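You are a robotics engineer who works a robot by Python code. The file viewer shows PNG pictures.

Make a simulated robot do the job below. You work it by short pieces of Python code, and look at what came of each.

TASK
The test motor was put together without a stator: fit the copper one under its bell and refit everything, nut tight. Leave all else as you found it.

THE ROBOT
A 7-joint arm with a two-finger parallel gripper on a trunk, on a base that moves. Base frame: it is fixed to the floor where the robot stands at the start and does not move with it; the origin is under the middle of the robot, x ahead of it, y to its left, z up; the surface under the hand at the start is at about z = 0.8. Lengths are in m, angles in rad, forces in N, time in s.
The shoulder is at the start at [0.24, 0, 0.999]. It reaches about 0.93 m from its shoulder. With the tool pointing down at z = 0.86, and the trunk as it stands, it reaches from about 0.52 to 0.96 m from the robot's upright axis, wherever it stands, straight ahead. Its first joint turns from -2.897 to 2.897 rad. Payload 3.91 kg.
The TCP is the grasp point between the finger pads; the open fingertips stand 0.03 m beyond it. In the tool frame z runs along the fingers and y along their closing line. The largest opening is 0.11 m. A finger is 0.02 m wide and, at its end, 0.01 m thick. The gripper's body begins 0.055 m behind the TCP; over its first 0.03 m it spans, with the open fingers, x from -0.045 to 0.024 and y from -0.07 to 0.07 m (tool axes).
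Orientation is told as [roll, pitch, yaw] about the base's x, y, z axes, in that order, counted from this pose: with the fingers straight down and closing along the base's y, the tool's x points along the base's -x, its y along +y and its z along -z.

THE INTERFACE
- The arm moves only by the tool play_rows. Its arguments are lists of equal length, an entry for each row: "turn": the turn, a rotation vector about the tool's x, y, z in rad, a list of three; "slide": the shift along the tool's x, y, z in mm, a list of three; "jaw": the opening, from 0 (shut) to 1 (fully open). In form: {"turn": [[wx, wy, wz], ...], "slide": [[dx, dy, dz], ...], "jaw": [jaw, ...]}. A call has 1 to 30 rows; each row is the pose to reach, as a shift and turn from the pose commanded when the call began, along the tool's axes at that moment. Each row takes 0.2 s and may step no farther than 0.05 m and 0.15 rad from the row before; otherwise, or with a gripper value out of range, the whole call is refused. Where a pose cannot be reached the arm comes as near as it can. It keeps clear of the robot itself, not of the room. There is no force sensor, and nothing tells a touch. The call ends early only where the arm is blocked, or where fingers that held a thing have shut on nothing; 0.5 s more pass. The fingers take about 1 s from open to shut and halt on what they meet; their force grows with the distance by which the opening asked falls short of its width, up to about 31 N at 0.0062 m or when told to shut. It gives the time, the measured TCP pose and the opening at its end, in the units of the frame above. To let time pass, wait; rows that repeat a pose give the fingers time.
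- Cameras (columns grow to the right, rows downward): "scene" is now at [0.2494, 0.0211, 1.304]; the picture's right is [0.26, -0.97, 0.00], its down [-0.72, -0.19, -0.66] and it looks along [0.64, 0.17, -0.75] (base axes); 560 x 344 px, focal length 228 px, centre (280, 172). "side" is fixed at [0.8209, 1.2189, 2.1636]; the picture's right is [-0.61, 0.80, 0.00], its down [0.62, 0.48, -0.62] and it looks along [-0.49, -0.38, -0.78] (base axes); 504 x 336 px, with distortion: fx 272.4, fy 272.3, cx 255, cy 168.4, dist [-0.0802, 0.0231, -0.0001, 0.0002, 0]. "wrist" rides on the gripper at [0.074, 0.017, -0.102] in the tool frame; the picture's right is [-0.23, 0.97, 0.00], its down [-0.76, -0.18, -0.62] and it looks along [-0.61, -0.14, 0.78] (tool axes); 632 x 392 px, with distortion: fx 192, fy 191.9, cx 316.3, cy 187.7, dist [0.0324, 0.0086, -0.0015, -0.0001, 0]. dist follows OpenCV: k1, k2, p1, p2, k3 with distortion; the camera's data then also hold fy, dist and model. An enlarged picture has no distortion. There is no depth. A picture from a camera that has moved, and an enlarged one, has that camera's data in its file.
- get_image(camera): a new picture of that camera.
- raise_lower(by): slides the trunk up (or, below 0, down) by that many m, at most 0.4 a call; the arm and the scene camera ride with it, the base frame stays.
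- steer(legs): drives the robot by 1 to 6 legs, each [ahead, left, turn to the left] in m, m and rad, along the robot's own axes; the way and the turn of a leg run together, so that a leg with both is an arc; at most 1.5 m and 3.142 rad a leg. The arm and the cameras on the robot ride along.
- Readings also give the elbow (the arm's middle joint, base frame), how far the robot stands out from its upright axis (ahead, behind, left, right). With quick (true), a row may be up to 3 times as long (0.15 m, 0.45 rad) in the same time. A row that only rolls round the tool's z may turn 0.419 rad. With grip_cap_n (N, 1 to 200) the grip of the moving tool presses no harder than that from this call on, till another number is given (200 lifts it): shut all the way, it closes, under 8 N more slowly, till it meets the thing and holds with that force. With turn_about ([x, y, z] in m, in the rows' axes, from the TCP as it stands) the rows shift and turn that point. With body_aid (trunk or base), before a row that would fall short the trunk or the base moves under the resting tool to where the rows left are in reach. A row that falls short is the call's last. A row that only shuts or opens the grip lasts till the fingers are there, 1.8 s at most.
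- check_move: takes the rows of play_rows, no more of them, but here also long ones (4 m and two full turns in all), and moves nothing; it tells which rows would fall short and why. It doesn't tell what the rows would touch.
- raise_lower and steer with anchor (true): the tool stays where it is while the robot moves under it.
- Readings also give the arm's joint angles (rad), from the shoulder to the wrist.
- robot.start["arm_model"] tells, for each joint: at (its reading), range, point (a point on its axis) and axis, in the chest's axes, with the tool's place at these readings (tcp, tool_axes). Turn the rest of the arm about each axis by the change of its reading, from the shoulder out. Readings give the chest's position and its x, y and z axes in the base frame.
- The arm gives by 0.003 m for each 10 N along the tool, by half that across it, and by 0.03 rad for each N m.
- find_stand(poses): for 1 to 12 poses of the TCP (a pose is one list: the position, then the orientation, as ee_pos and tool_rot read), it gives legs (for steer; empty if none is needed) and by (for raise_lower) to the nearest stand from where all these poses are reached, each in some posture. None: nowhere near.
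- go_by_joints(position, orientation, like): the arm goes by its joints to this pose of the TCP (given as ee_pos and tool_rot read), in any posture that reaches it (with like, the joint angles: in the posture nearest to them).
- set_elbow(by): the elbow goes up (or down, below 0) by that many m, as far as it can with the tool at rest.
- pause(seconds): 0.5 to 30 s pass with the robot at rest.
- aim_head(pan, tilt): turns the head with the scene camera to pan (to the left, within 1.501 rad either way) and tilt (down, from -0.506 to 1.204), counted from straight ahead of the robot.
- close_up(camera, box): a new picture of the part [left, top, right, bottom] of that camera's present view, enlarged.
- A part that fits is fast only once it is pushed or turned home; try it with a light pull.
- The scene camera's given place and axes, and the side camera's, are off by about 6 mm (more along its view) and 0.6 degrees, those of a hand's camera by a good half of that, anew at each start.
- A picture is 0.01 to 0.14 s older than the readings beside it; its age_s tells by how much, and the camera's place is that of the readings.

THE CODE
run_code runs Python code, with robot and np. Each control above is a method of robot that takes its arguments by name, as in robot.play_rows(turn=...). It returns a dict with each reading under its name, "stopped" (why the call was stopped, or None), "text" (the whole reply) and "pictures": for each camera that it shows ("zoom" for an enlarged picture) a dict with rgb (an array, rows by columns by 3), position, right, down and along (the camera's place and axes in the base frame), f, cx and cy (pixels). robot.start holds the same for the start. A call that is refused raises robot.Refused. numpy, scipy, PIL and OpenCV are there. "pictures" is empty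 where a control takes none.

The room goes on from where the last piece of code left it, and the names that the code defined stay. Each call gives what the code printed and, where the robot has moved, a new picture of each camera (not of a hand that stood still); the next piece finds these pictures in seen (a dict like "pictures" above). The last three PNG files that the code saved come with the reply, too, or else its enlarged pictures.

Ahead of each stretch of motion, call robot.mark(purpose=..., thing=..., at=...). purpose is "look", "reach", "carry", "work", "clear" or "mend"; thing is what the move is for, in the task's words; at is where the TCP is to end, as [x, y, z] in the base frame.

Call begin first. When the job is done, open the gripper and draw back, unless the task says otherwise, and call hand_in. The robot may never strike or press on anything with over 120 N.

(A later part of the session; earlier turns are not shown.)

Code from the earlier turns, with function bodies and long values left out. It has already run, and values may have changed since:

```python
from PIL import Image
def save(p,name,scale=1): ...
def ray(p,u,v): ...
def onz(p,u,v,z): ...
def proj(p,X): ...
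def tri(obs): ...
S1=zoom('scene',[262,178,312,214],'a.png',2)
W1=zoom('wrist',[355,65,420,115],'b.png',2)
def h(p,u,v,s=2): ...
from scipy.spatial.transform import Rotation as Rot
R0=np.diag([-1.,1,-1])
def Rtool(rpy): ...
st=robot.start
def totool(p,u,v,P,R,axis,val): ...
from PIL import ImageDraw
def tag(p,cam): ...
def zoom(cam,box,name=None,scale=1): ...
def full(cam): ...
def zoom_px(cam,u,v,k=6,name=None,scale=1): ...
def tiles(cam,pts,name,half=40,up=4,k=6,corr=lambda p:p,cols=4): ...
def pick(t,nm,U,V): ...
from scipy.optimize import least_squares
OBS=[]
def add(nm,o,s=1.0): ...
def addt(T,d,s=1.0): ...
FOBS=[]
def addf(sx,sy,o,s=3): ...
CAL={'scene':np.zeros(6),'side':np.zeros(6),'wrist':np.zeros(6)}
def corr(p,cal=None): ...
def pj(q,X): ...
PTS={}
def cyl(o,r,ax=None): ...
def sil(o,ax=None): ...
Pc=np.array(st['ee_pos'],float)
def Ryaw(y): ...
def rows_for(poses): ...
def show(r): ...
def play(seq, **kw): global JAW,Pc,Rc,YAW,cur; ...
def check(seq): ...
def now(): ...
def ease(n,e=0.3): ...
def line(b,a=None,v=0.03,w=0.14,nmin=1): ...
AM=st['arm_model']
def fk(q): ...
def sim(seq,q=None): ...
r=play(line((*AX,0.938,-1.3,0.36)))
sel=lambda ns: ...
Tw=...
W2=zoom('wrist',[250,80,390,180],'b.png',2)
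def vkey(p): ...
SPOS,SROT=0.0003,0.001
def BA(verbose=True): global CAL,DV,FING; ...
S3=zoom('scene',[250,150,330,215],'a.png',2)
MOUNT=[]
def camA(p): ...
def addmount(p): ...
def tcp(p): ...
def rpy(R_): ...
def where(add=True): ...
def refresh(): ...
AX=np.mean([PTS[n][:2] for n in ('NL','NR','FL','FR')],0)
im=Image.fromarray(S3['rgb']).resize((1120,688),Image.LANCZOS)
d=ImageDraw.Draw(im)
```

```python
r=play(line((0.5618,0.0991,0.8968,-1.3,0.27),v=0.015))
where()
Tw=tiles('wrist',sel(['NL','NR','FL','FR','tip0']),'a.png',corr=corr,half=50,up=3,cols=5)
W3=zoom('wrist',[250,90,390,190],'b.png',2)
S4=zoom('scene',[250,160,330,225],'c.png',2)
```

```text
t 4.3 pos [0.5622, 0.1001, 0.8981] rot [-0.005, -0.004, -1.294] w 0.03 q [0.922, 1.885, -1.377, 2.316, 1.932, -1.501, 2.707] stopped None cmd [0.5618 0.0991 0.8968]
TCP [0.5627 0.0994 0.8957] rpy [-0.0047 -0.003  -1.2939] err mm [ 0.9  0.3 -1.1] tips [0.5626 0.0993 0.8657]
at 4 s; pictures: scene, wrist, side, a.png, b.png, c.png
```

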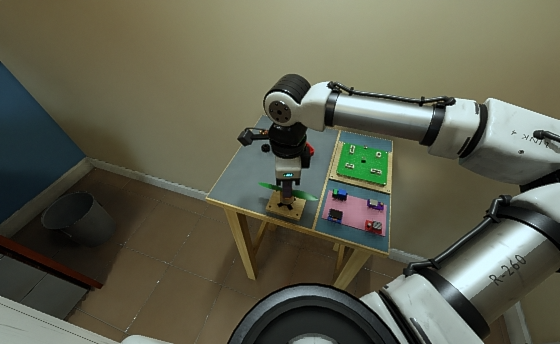

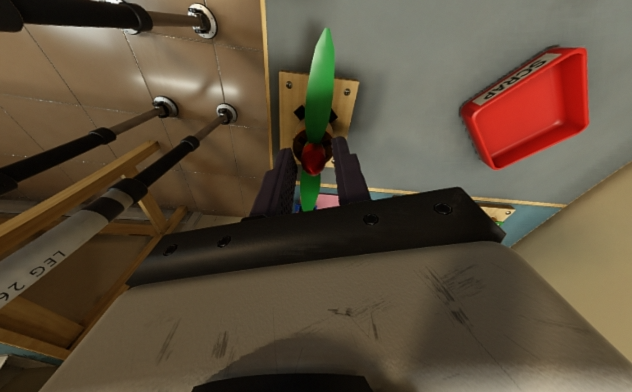

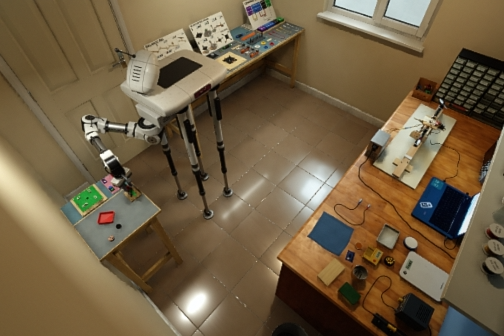

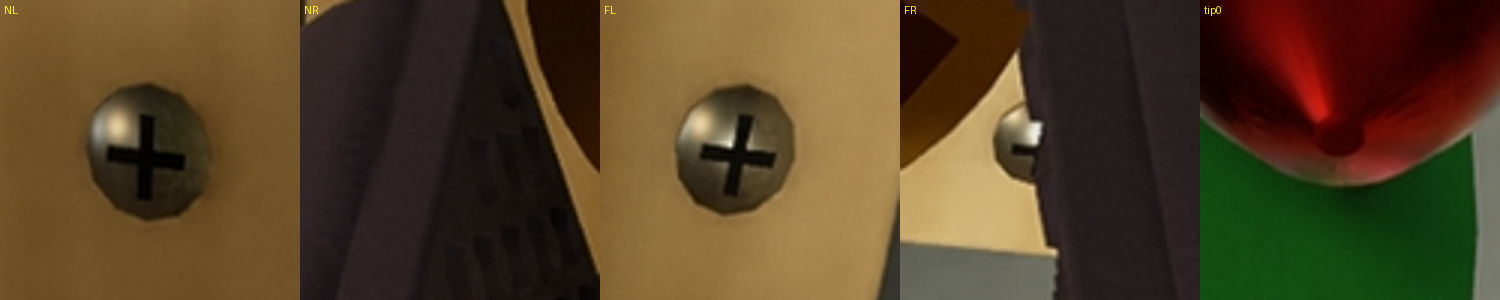

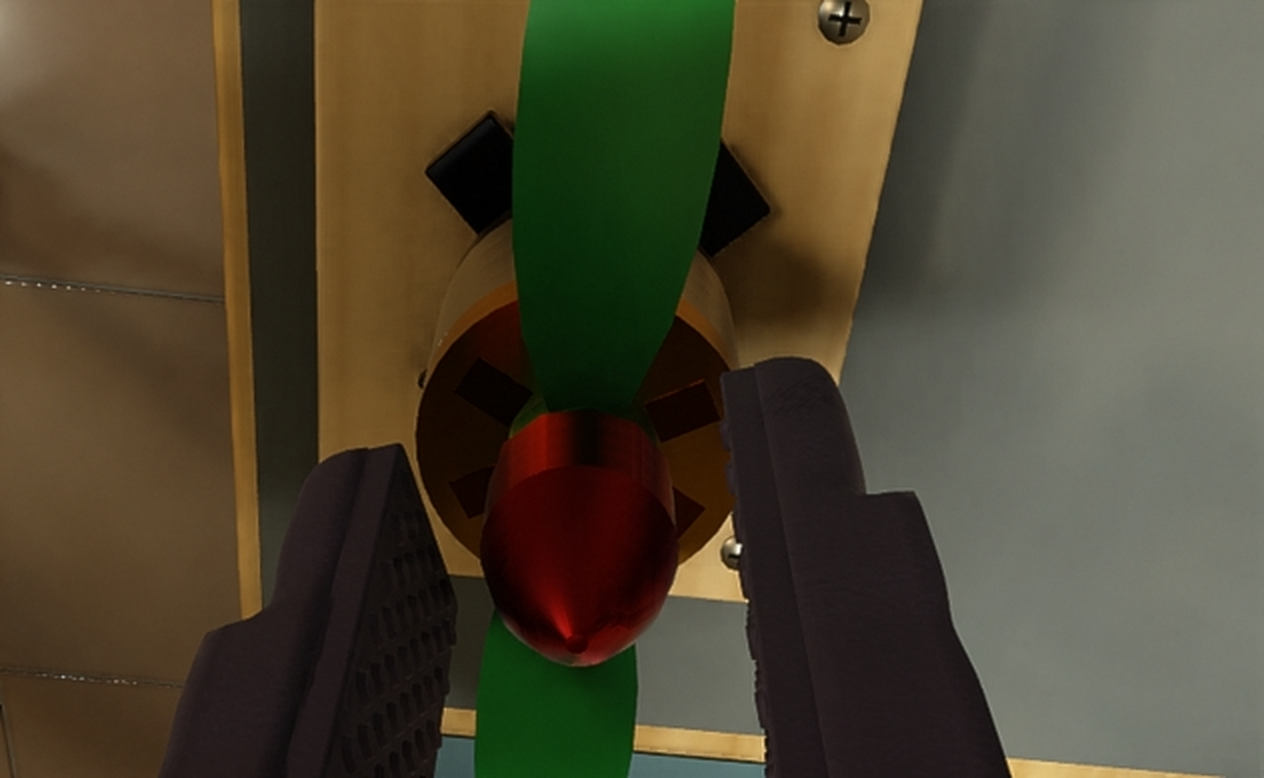

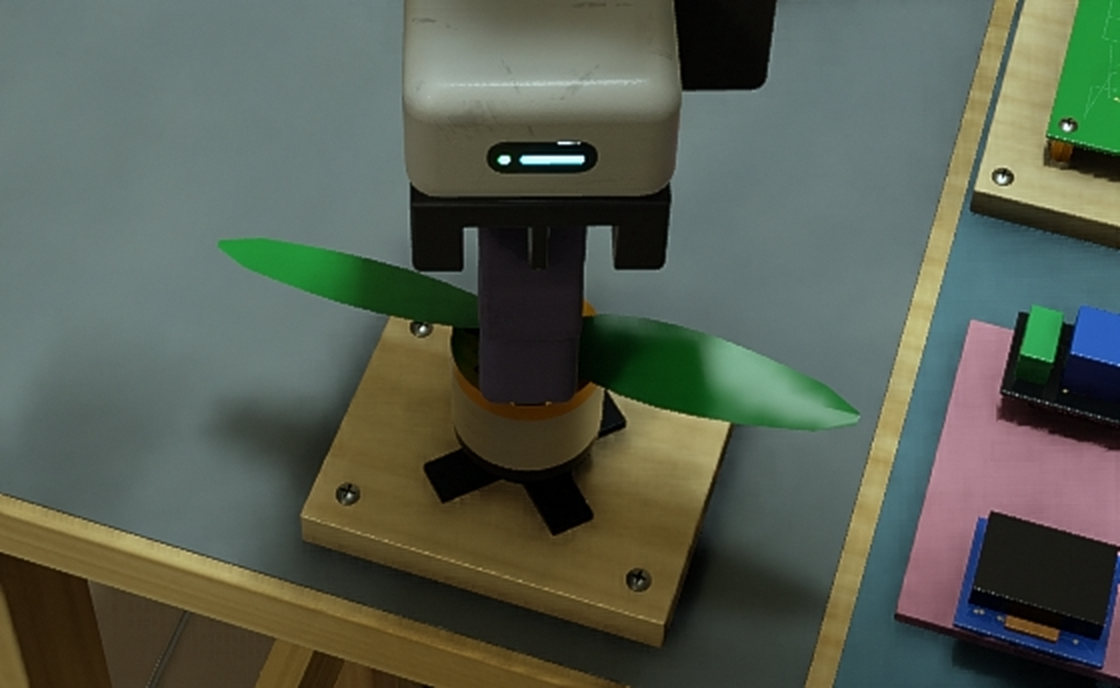

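```python
addt(Tw,{'NL':(148,152),'FL':(736,149),'tip0':(1340,136)})
addf(1,1,h(W3,721,374));addf(1,-1,h(W3,401,443));addf(-1,-1,h(W3,457,604))
refresh();BA(['tip0','cu'])
robot.mark(purpose='work',thing='nut',at=[0.563,0.0985,0.896])
r=play([(0.5622,0.0986,0.8968,-1.3,0.22),(0.5622,0.0986,0.8968,-1.3,0.0)])
where()
W4=zoom('wrist',[250,90,390,190],'a.png',2)
r=play(line((*Pc,1.6,0.0),w=0.35))
where()
W5=zoom('wrist',[250,90,390,190],'b.png',2)
S5=zoom('scene',[250,160,330,225],'c.png',2)
```

```text
rms 0.4538520832292288
{'scene': array([-0.0061,  0.0037, -0.0007, -0.005 , -0.0105, -0.005 ]), 'side': array([ 0.0034,  0.    , -0.0068,  0.0006,  0.003 ,  0.0036]), 'wrist': array([ 0.0019,  0.0034, -0.0013, -0.0013, -0.    , -0.0004])} 
fing [0.0098 0.0008 0.0301 0.0003] sd wrist [0.0004 0.0008 0.0009 0.0025 0.0022 0.002 ]
dv mm/mrad
 [[-0.14  0.02  0.45  0.07 -0.14 -0.53]
 [-0.48 -0.34  0.03 -0.25 -0.72  0.69]
 [ 0.16  0.28 -0.43  0.23  0.08  0.08]]
cu [0.8151 0.2441 0.8158] [0.0012 0.001  0.0017]
tip0 [0.5626 0.0987 0.8908] [0.0003 0.0004 0.0011]
fres [ 0.3 -0.1  0.3 -2.  -0.4  0.5  0.1 -0.  -0.7  0.3 -0.5  0.5 -0.1  0.1
  0.4  0.   0.4  0.7 -0.3 -0.1  0.4 -0.1  0.6  0.9]
axis [0.5626 0.0987 0.8108]
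t 5.6 pos [0.5643, 0.0983, 0.8961] rot [-0.002, -0.001, -1.298] w 0.0171 q [0.925, 1.883, -1.377, 2.316, 1.93, -1.501, 2.707] stopped None cmd [0.5622 0.0986 0.8968]
TCP [0.5632 0.0975 0.8964] rpy [-0.002  -0.0037 -1.2979] err mm [ 1.  -1.1 -0.4] tips [0.5632 0.0973 0.8664]
t 8.2 pos [0.5616, 0.0991, 0.8976] rot [0.001, -0.004, 1.602] w 0.0171 q [0.876, 1.665, -1.288, 2.318, 1.836, -1.707, -0.127] stopped None cmd [0.5622 0.0986 0.8968]
TCP [0.5619 0.0978 0.8966] rpy [ 0.0006 -0.0055  1.602 ] err mm [-0.3 -0.8 -0.2] tips [0.5619 0.0979 0.8666]
at 8 s; pictures: scene, wrist, side, a.png, b.png, c.png
```

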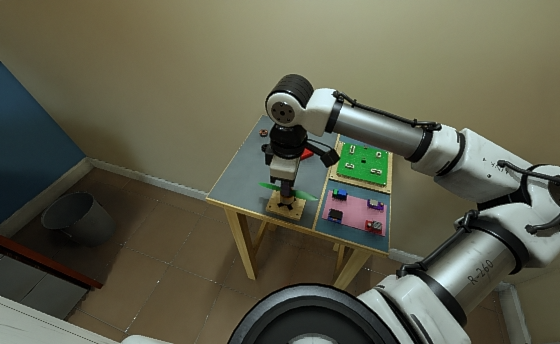

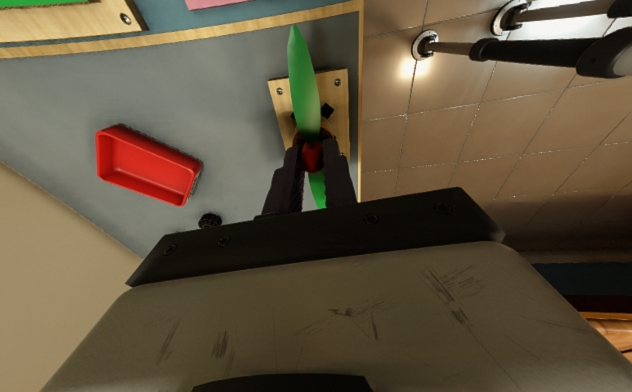

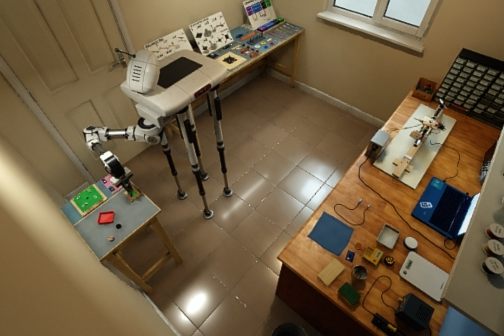

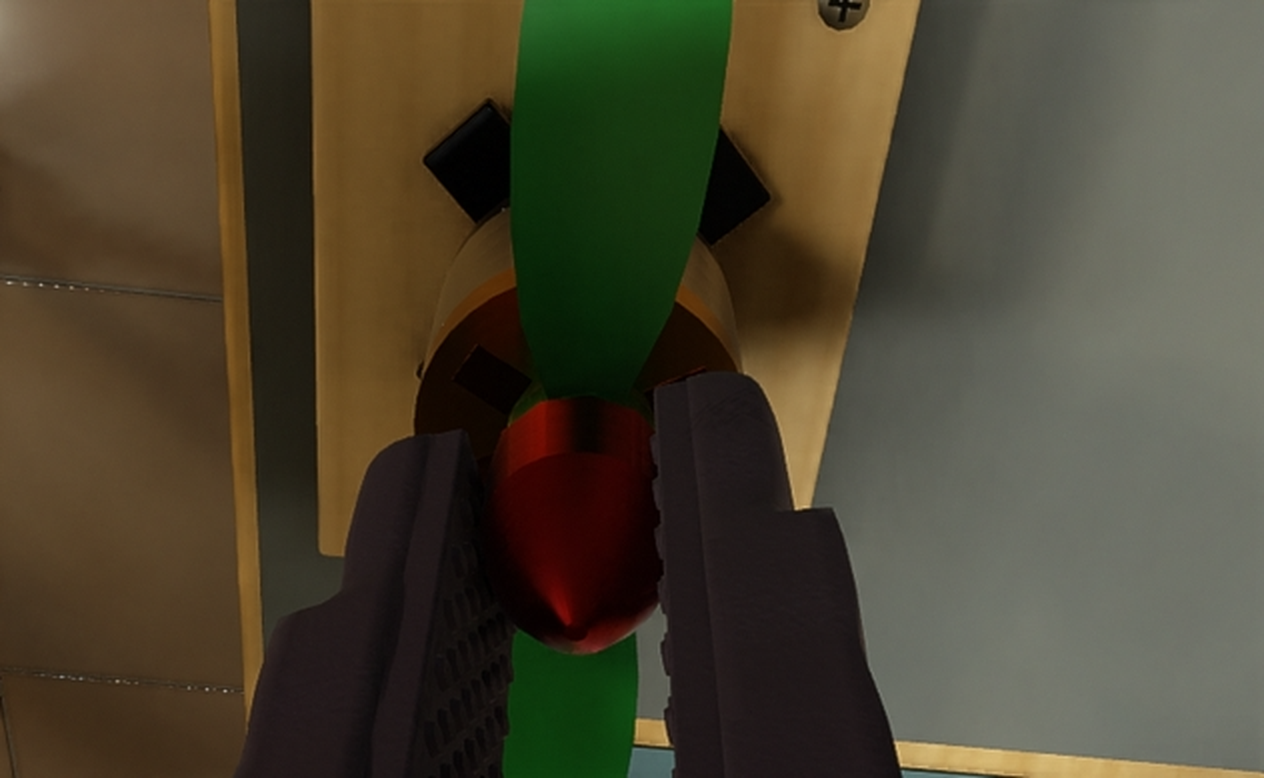

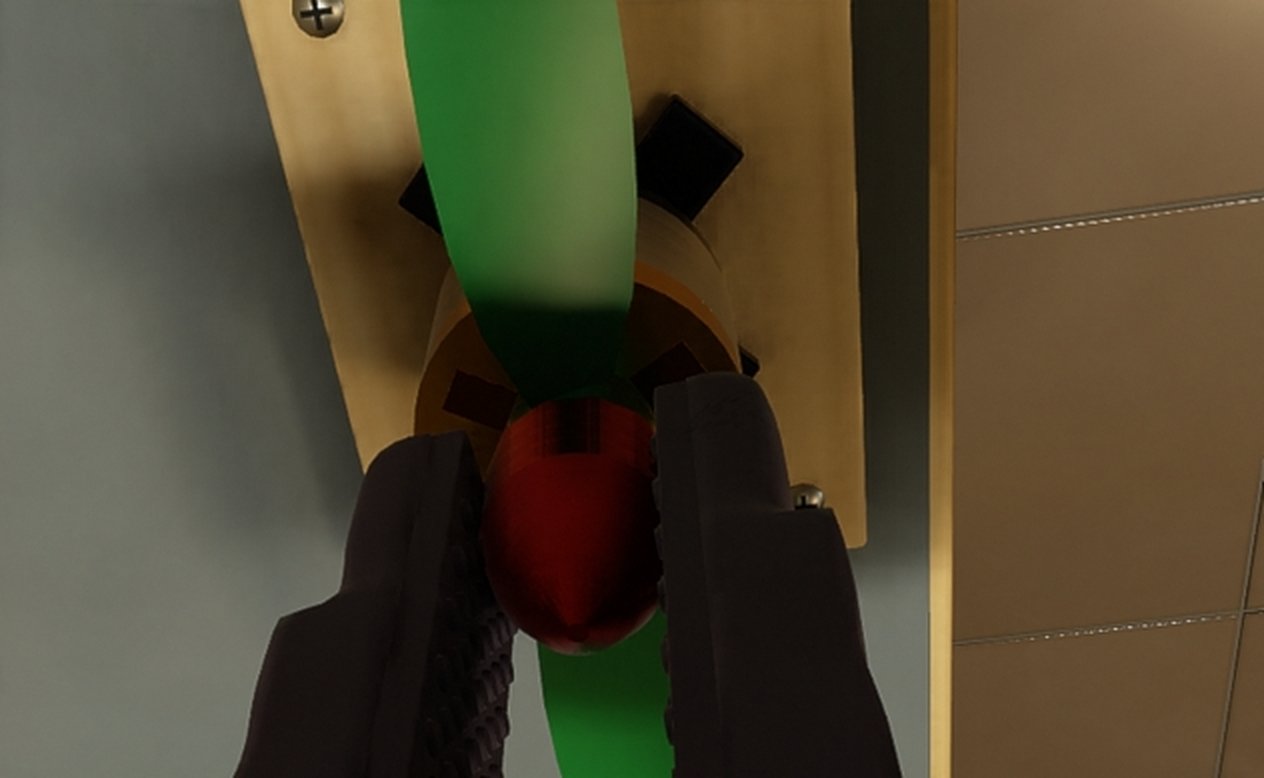

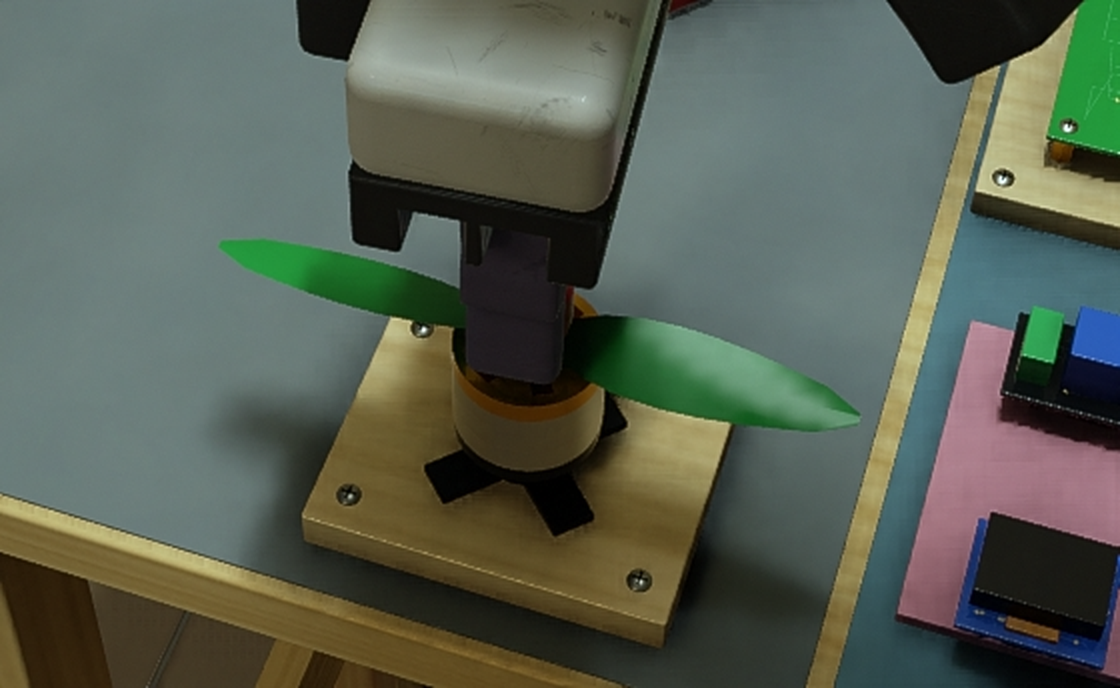

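```python
Tw=tiles('wrist',sel(['NL','NR','FL','FR','pNL','burnt','cu','tFL','pFL','gNL']),'a.png',corr=corr,half=50,up=3,cols=5)
def bright(a,g=0.5): return (255*(a/255.)**g).astype(np.uint8)
def crop(p,box,up=4,g=0.5): return Image.fromarray(bright(p['rgb'],g)).crop(box).resize(((box[2]-box[0])*up,(box[3]-box[1])*up),Image.BICUBIC)
def side_by(ims,name):
    M=Image.new('RGB',(sum(i.width for i in ims),max(i.height for i in ims)));x=0
    for i in ims: M.paste(i,(x,0));x+=i.width
    M.save(name)
side_by([crop(p,(220,170,360,340)) for p in (W4,W5)],'b.png')
```

```text
at 8 s; pictures: a.png, b.png
```

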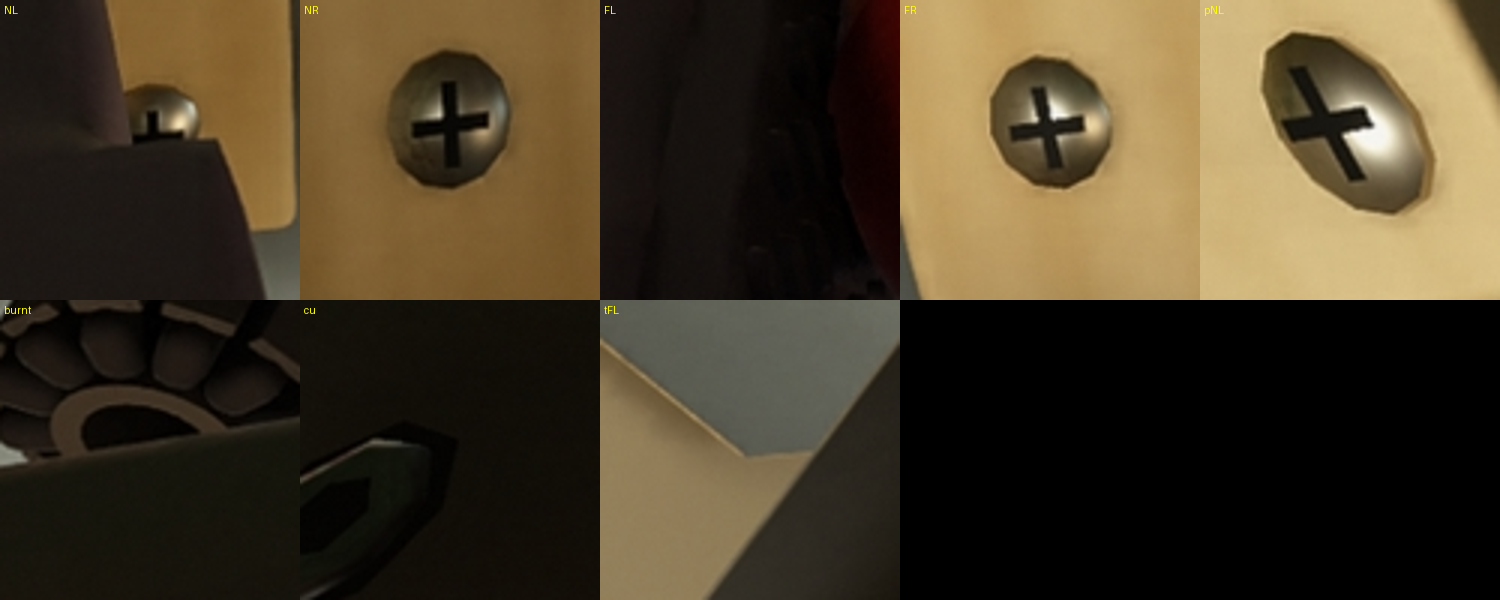

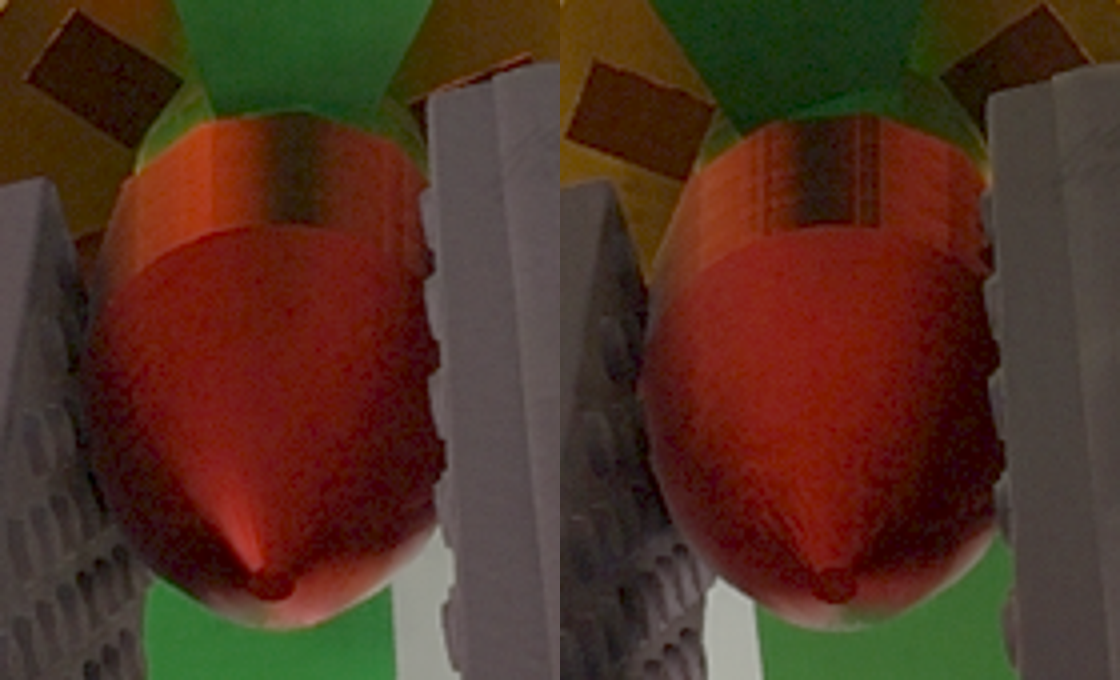

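```python
addt(Tw,{'NR':(449,119),'FR':(1051,122),'pNL':(1347,123),'tFL':(746,456)})
refresh();BA(['tip0','cu','tNL'])
robot.mark(purpose='work',thing='nut',at=[0.563,0.0985,0.898])
a=np.array([0.5624,0.0986,0.8983,1.72,0])
r=play([a]+line((*a[:3],4.3,0.0),a=a,w=0.38))
where()
W6=zoom('wrist',[250,90,390,190],'b.png',2)
S6=zoom('scene',[250,160,330,225],'c.png',2)
Tw=tiles('wrist',sel(['NL','NR','FL','FR','pNL','burnt','cu','tFL','pFL','gNL','tNL']),'a.png',corr=corr,half=50,up=3,cols=5)
```

```text
rms 0.5331948695851125
{'scene': array([-0.0044,  0.0041, -0.0009, -0.005 , -0.0129, -0.0046]), 'side': array([ 0.0033, -0.0005, -0.0056,  0.0003,  0.0028,  0.003 ]), 'wrist': array([ 0.0022,  0.0037, -0.0004,  0.0007,  0.0003, -0.0009])} 
fing [0.0097 0.0006 0.0301 0.0003] sd wrist [0.0003 0.0007 0.0008 0.0016 0.0018 0.0019]
dv mm/mrad
 [[-0.54 -0.05  0.53 -0.05 -0.65 -1.12]
 [-0.66 -0.38  0.04 -0.27 -0.82  0.65]
 [ 0.01  0.2  -0.46  0.39 -0.18 -0.05]
 [-0.31  0.4   0.09 -0.27 -0.48  0.33]]
cu [0.815  0.2441 0.8154] [0.0011 0.0009 0.0014]
tNL [0.53   0.3121 0.7966] [0.0008 0.0009 0.0015]
tip0 [0.5628 0.0983 0.8902] [0.0002 0.0002 0.001 ]
fres [ 1.  -0.2  1.  -2.1 -0.4  0.4  0.  -0.  -1.4 -0.2 -0.9  0.2  0.1  0.1
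  0.8 -0.1  0.8  0.6 -0.2 -0.1  0.9 -0.3  1.1  0.7]
axis [0.5627 0.0983 0.8099]
t 10.8 pos [0.5625, 0.0983, 0.8965] rot [-0.004, -0.004, -1.982] w 0.0171 q [0.857, 1.611, -1.264, 2.316, 1.815, -1.768, -2.81] stopped None cmd [0.5624 0.0986 0.8983]
TCP [0.5626 0.0979 0.8981] rpy [-0.0023 -0.0034 -1.9814] err mm [ 0.2 -0.7 -0.2] tips [0.5625 0.0978 0.8681]
at 11 s; pictures: scene, wrist, side, b.png, c.png, a.png
```

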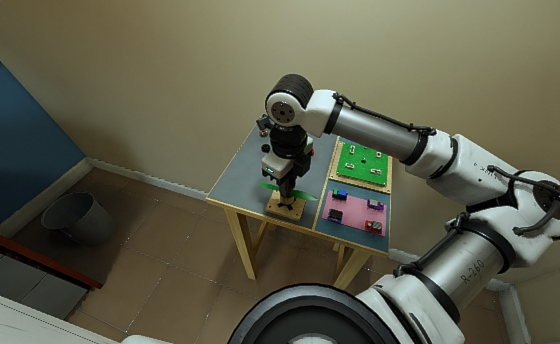

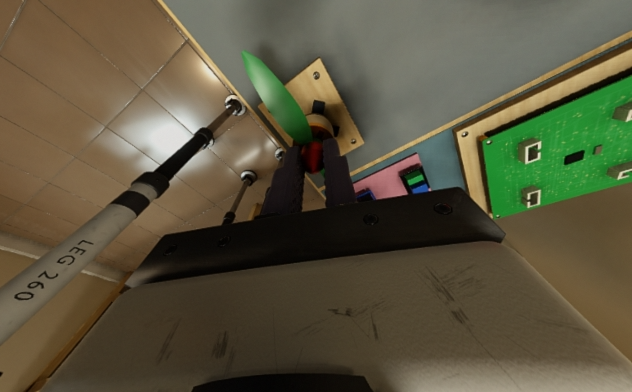

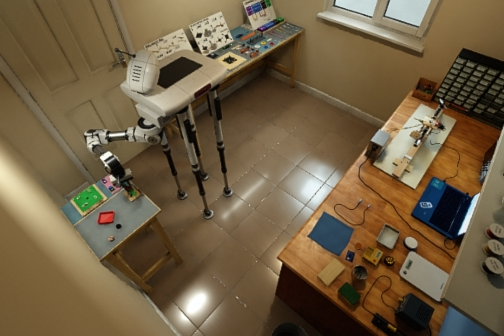

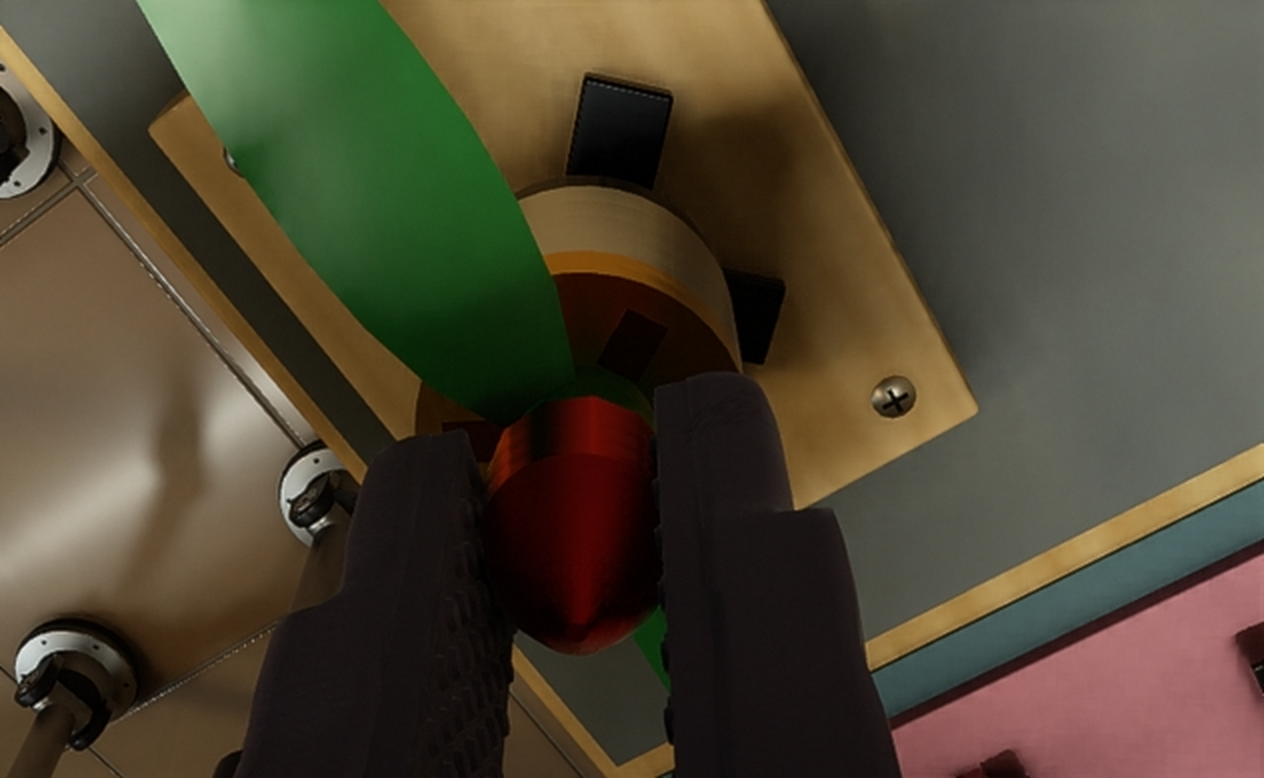

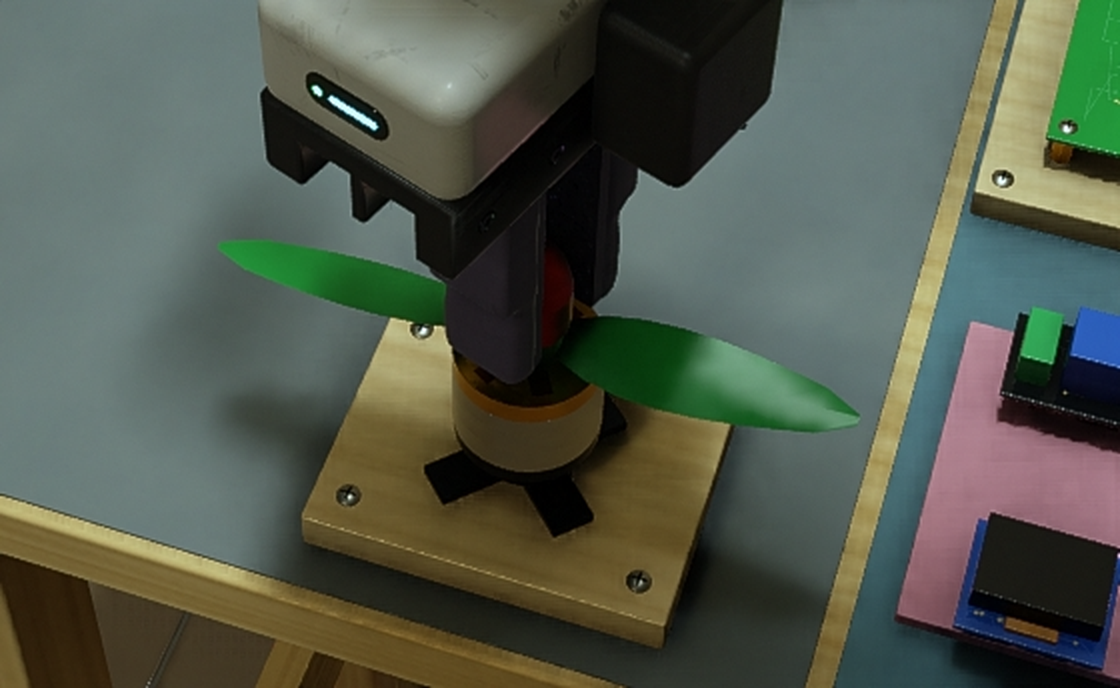

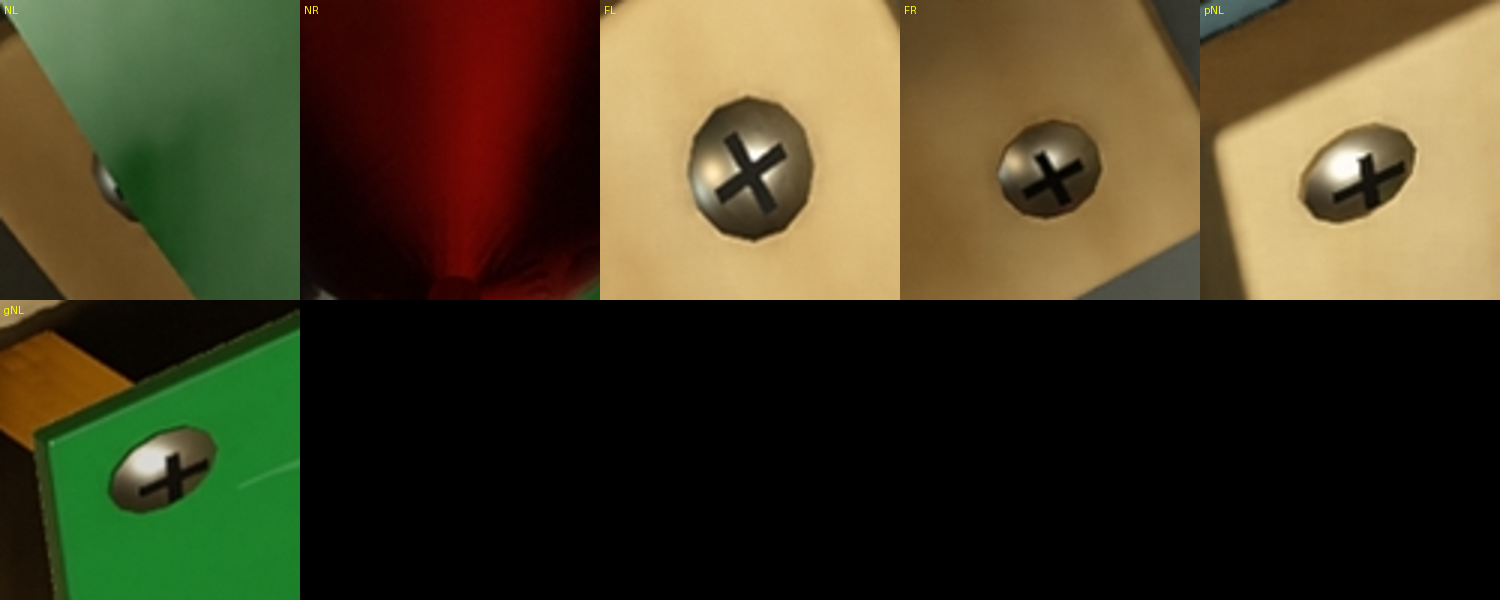

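```python
addt(Tw,{'FL':(751,168),'FR':(1050,169),'pNL':(1358,174),'gNL':(163,469)})
SPOS=0.0005
refresh();BA(['tip0','cu','tNL'])
robot.mark(purpose='work',thing='nut',at=[0.563,0.0985,0.901])
r=play([(0.5624,0.0986,0.8998,4.3,0),(0.5624,0.0986,0.9013,4.3,0)])
where()
W7=zoom('wrist',[250,90,390,190],'b.png',2)
S7=zoom('scene',[250,160,330,225])
side_by([crop(p,(200,90,330,220)) for p in (S6,S7)],'a.png')
side_by([crop(p,(220,120,360,340)) for p in (W6,W7)],'c.png')
```

```text
rms 0.47206797645727966
{'scene': array([-0.0043,  0.0042,  0.0001, -0.004 , -0.0131, -0.0051]), 'side': array([ 0.0017, -0.0006, -0.0019,  0.0004,  0.0026,  0.0031]), 'wrist': array([ 0.0022,  0.0036, -0.0006, -0.0001,  0.0004, -0.0013])} 
fing [0.0097 0.0007 0.0301 0.    ] sd wrist [0.0003 0.0007 0.0009 0.0017 0.0018 0.0019]
dv mm/mrad
 [[-0.54 -0.04  0.71 -0.04  0.12 -0.82]
 [-0.89 -0.26 -0.02 -0.62 -0.42  1.06]
 [-0.12  0.5  -0.72  0.11 -0.18  0.12]
 [-0.39  0.94 -0.06  0.03 -0.33  0.34]
 [-0.   -0.71  0.42  0.39 -0.3  -0.63]]
cu [0.8142 0.2439 0.8165] [0.0011 0.001  0.0014]
tNL [0.5301 0.3115 0.7975] [0.0008 0.0009 0.0015]
tip0 [0.5627 0.0984 0.8909] [0.0003 0.0003 0.0011]
fres [ 0.6 -0.   0.6 -1.9 -0.5  0.3 -0.  -0.1 -1.  -0.  -0.8  0.3 -0.   0.1
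  0.5 -0.1  0.5  0.6 -0.3 -0.1  0.6 -0.2  0.8  0.8]
axis [0.5626 0.0984 0.8109]
t 11.4 pos [0.5625, 0.0984, 0.8965] rot [-0.004, -0.004, -1.98] w 0.0171 q [0.855, 1.611, -1.264, 2.316, 1.817, -1.77, -2.812] stopped None cmd [0.5624 0.0986 0.9013]
TCP [0.5608 0.0982 0.897 ] rpy [-0.0042 -0.0042 -1.9805] err mm [-1.6 -0.4 -4.3] tips [0.5606 0.0981 0.867 ]
at 11 s; pictures: scene, wrist, side, b.png, a.png, c.png
```

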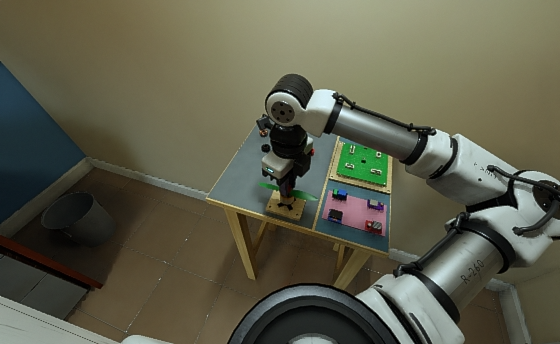

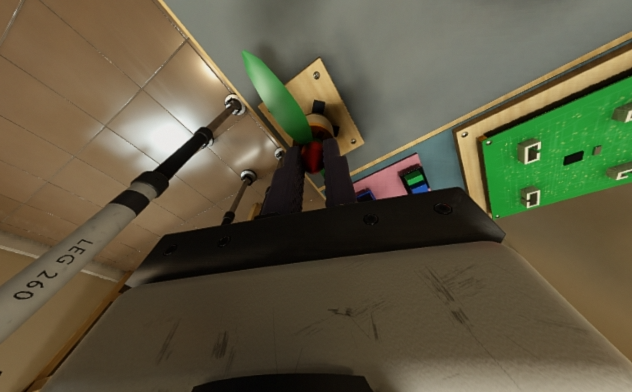

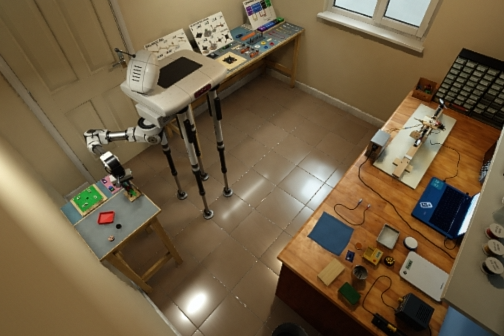

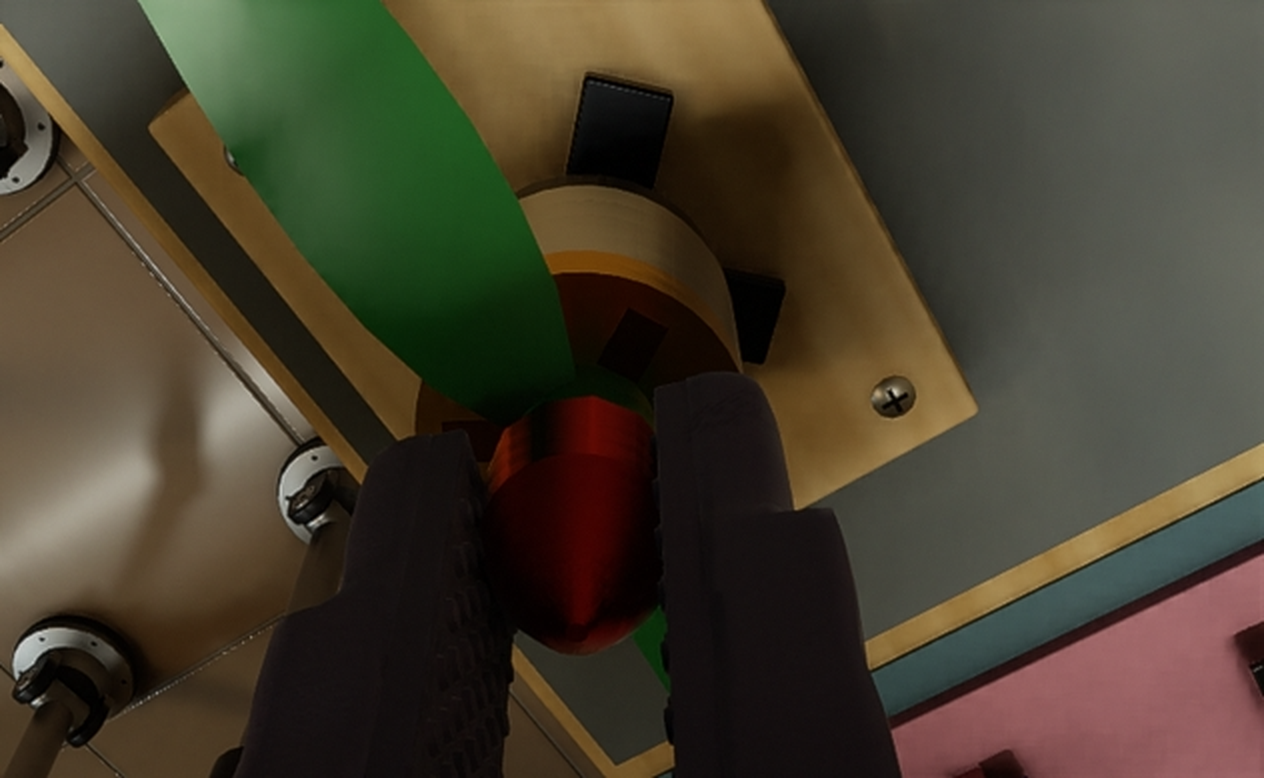

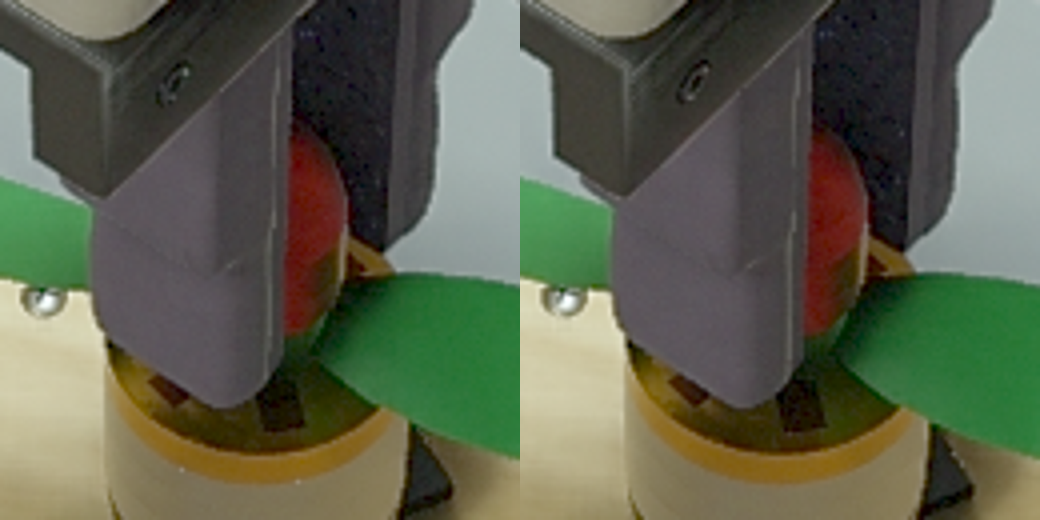

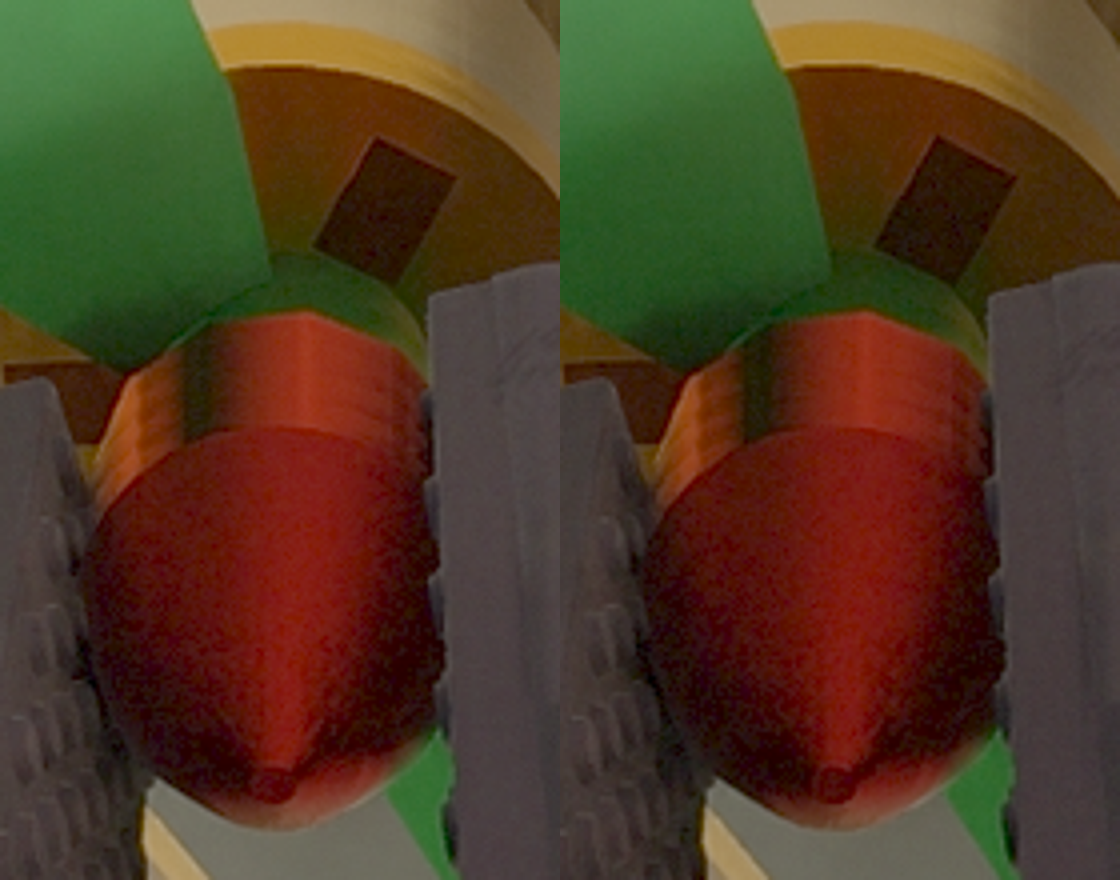

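```python
robot.mark(purpose='reach',thing='nut',at=[0.563,0.0985,0.897])
r=play([(0.5624,0.0986,0.8980,4.3,0),(0.5624,0.0986,0.8980,4.3,0.28)])
r=play(line((*Pc,-1.35,0.28),w=0.41))
where()
W8=zoom('wrist',[250,90,390,190],'a.png',2)
S8=zoom('scene',[250,160,330,225],'c.png',2)
Tw=tiles('wrist',sel(['NL','NR','FL','FR','tip0']),'b.png',corr=corr,half=50,up=3,cols=5)
```

```text
t 12.3 pos [0.5645, 0.0973, 0.8975] rot [-0.001, -0.003, -1.983] w 0.0313 q [0.855, 1.607, -1.267, 2.316, 1.808, -1.768, -2.81] stopped None cmd [0.5624 0.0986 0.898 ]
t 16.7 pos [0.5625, 0.0979, 0.898] rot [-0.004, -0.002, -1.353] w 0.0313 q [0.939, 1.939, -1.396, 2.316, 1.96, -1.449, 2.737] stopped None cmd [0.5624 0.0986 0.898 ]
TCP [0.564  0.0978 0.8976] rpy [-0.0038 -0.001  -1.3511] err mm [ 1.6 -0.8 -0.4] tips [0.5639 0.0978 0.8676]
at 17 s; pictures: scene, wrist, side, a.png, c.png, b.png
```

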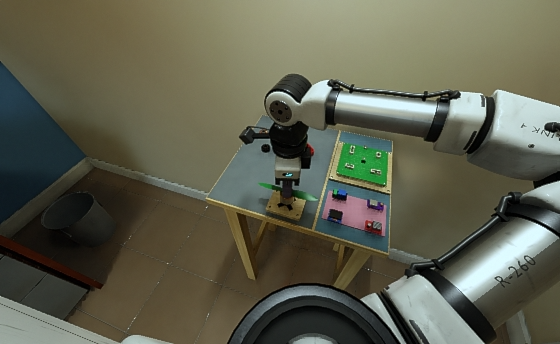

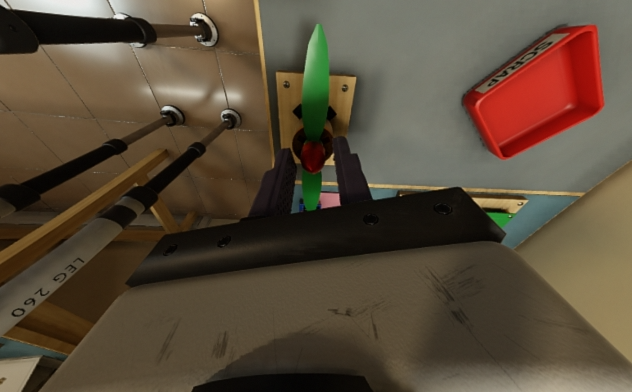

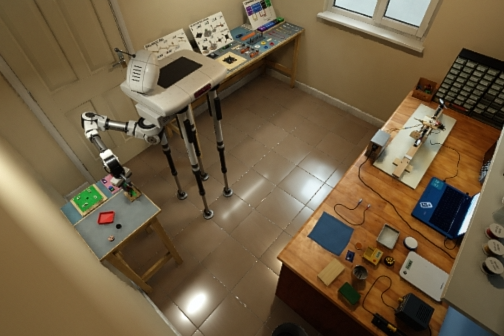

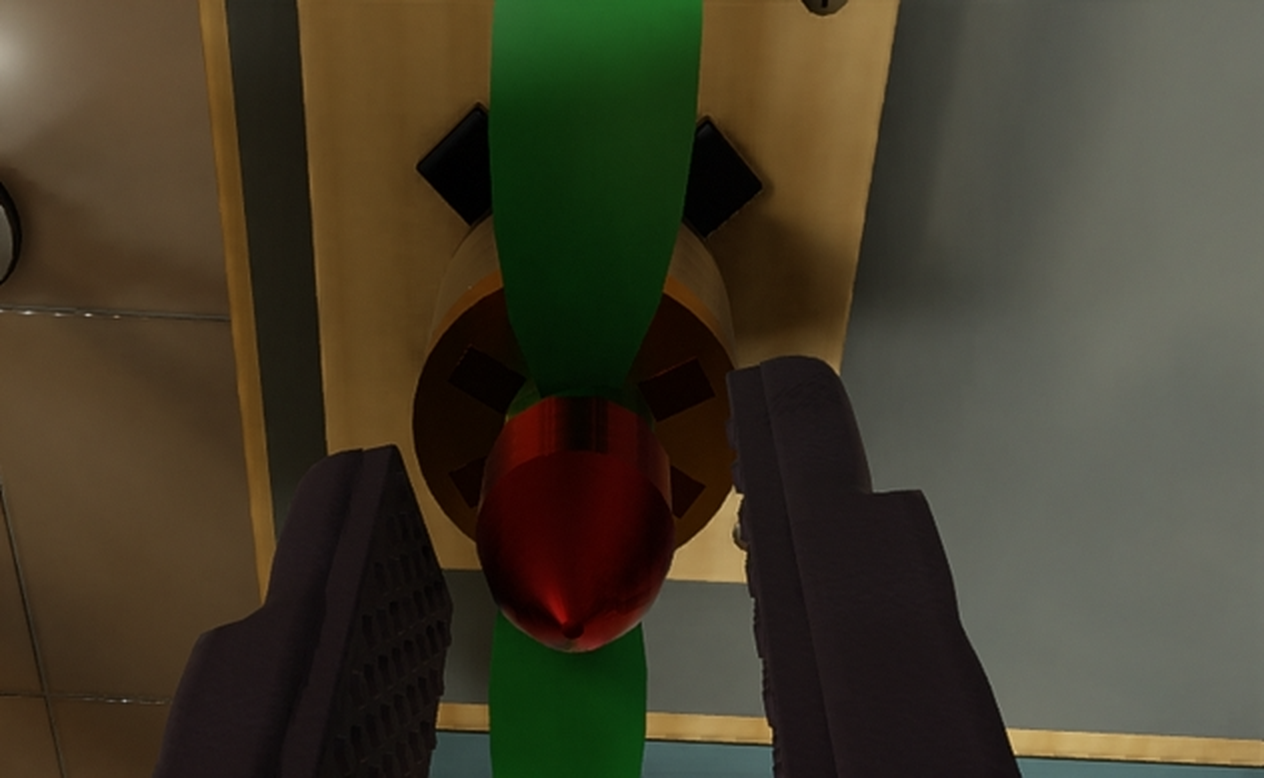

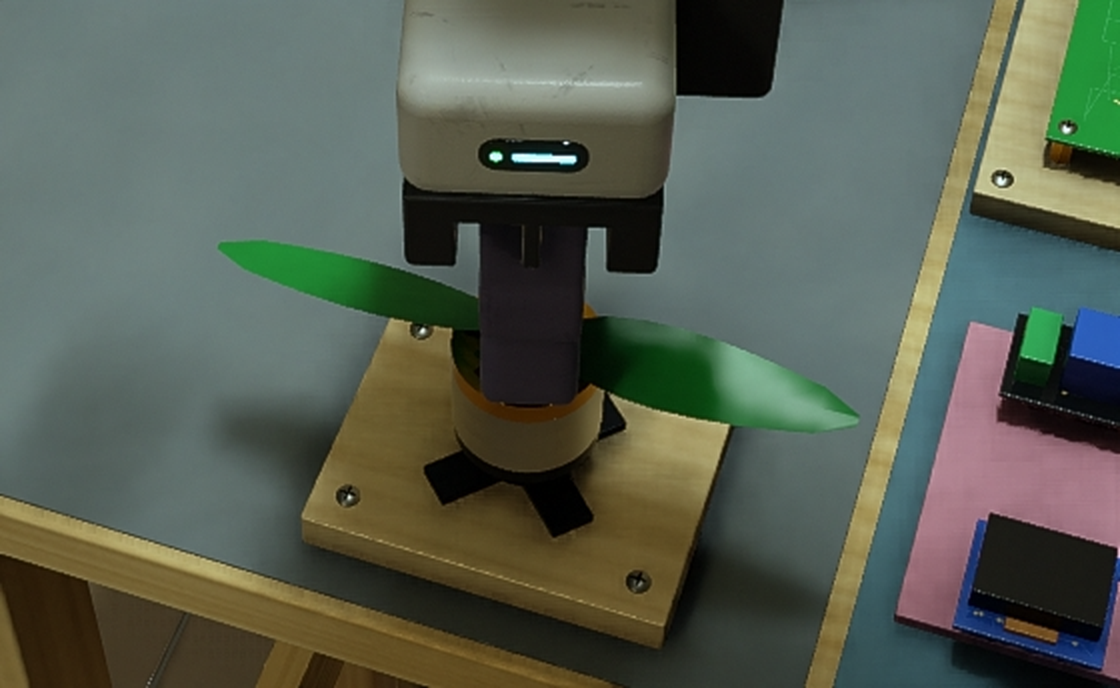

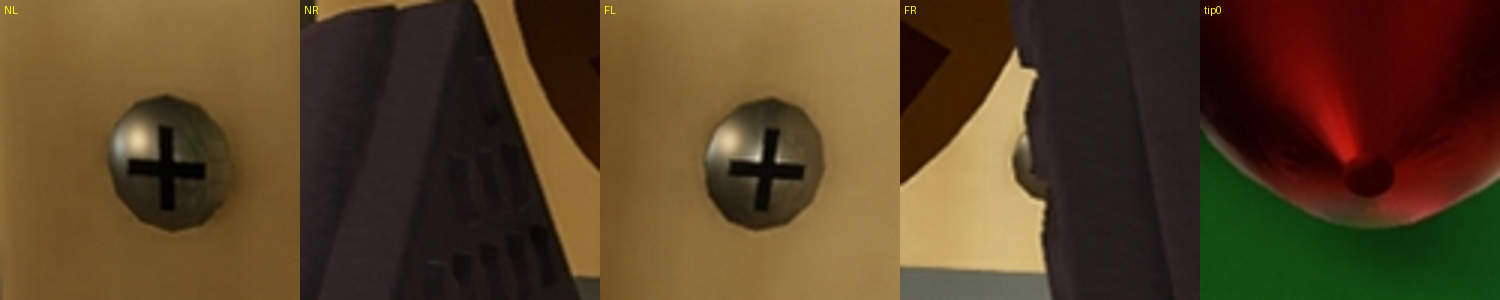

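```python
addt(Tw,{'NL':(170,163),'FL':(764,164)})
robot.mark(purpose='work',thing='nut',at=[0.563,0.0985,0.900])
a=np.array([0.5622,0.0987,0.9003,-1.25,0])
r=play([(0.5624,0.0986,0.8980,-1.35,0),a]+line((*a[:3],4.35,0.0),a=a,w=0.40))
where()
W9=zoom('wrist',[250,90,390,190],'b.png',2)
S9=zoom('scene',[250,160,330,225])
side_by([crop(p,(200,90,330,220)) for p in (S7,S9)],'a.png')
side_by([crop(p,(220,120,360,340)) for p in (W7,W9)],'c.png')
```

```text
t 21.9 pos [0.5632, 0.0981, 0.9005] rot [-0.001, -0.004, -1.931] w 0.0177 q [0.86, 1.63, -1.264, 2.313, 1.829, -1.756, -2.868] stopped None cmd [0.5622 0.0987 0.9003]
TCP [0.5632 0.0974 0.8999] rpy [-0.0027 -0.0036 -1.93  ] err mm [ 1.  -1.3 -0.4] tips [0.563  0.0973 0.8699]
at 22 s; pictures: scene, wrist, side, b.png, a.png, c.png
```

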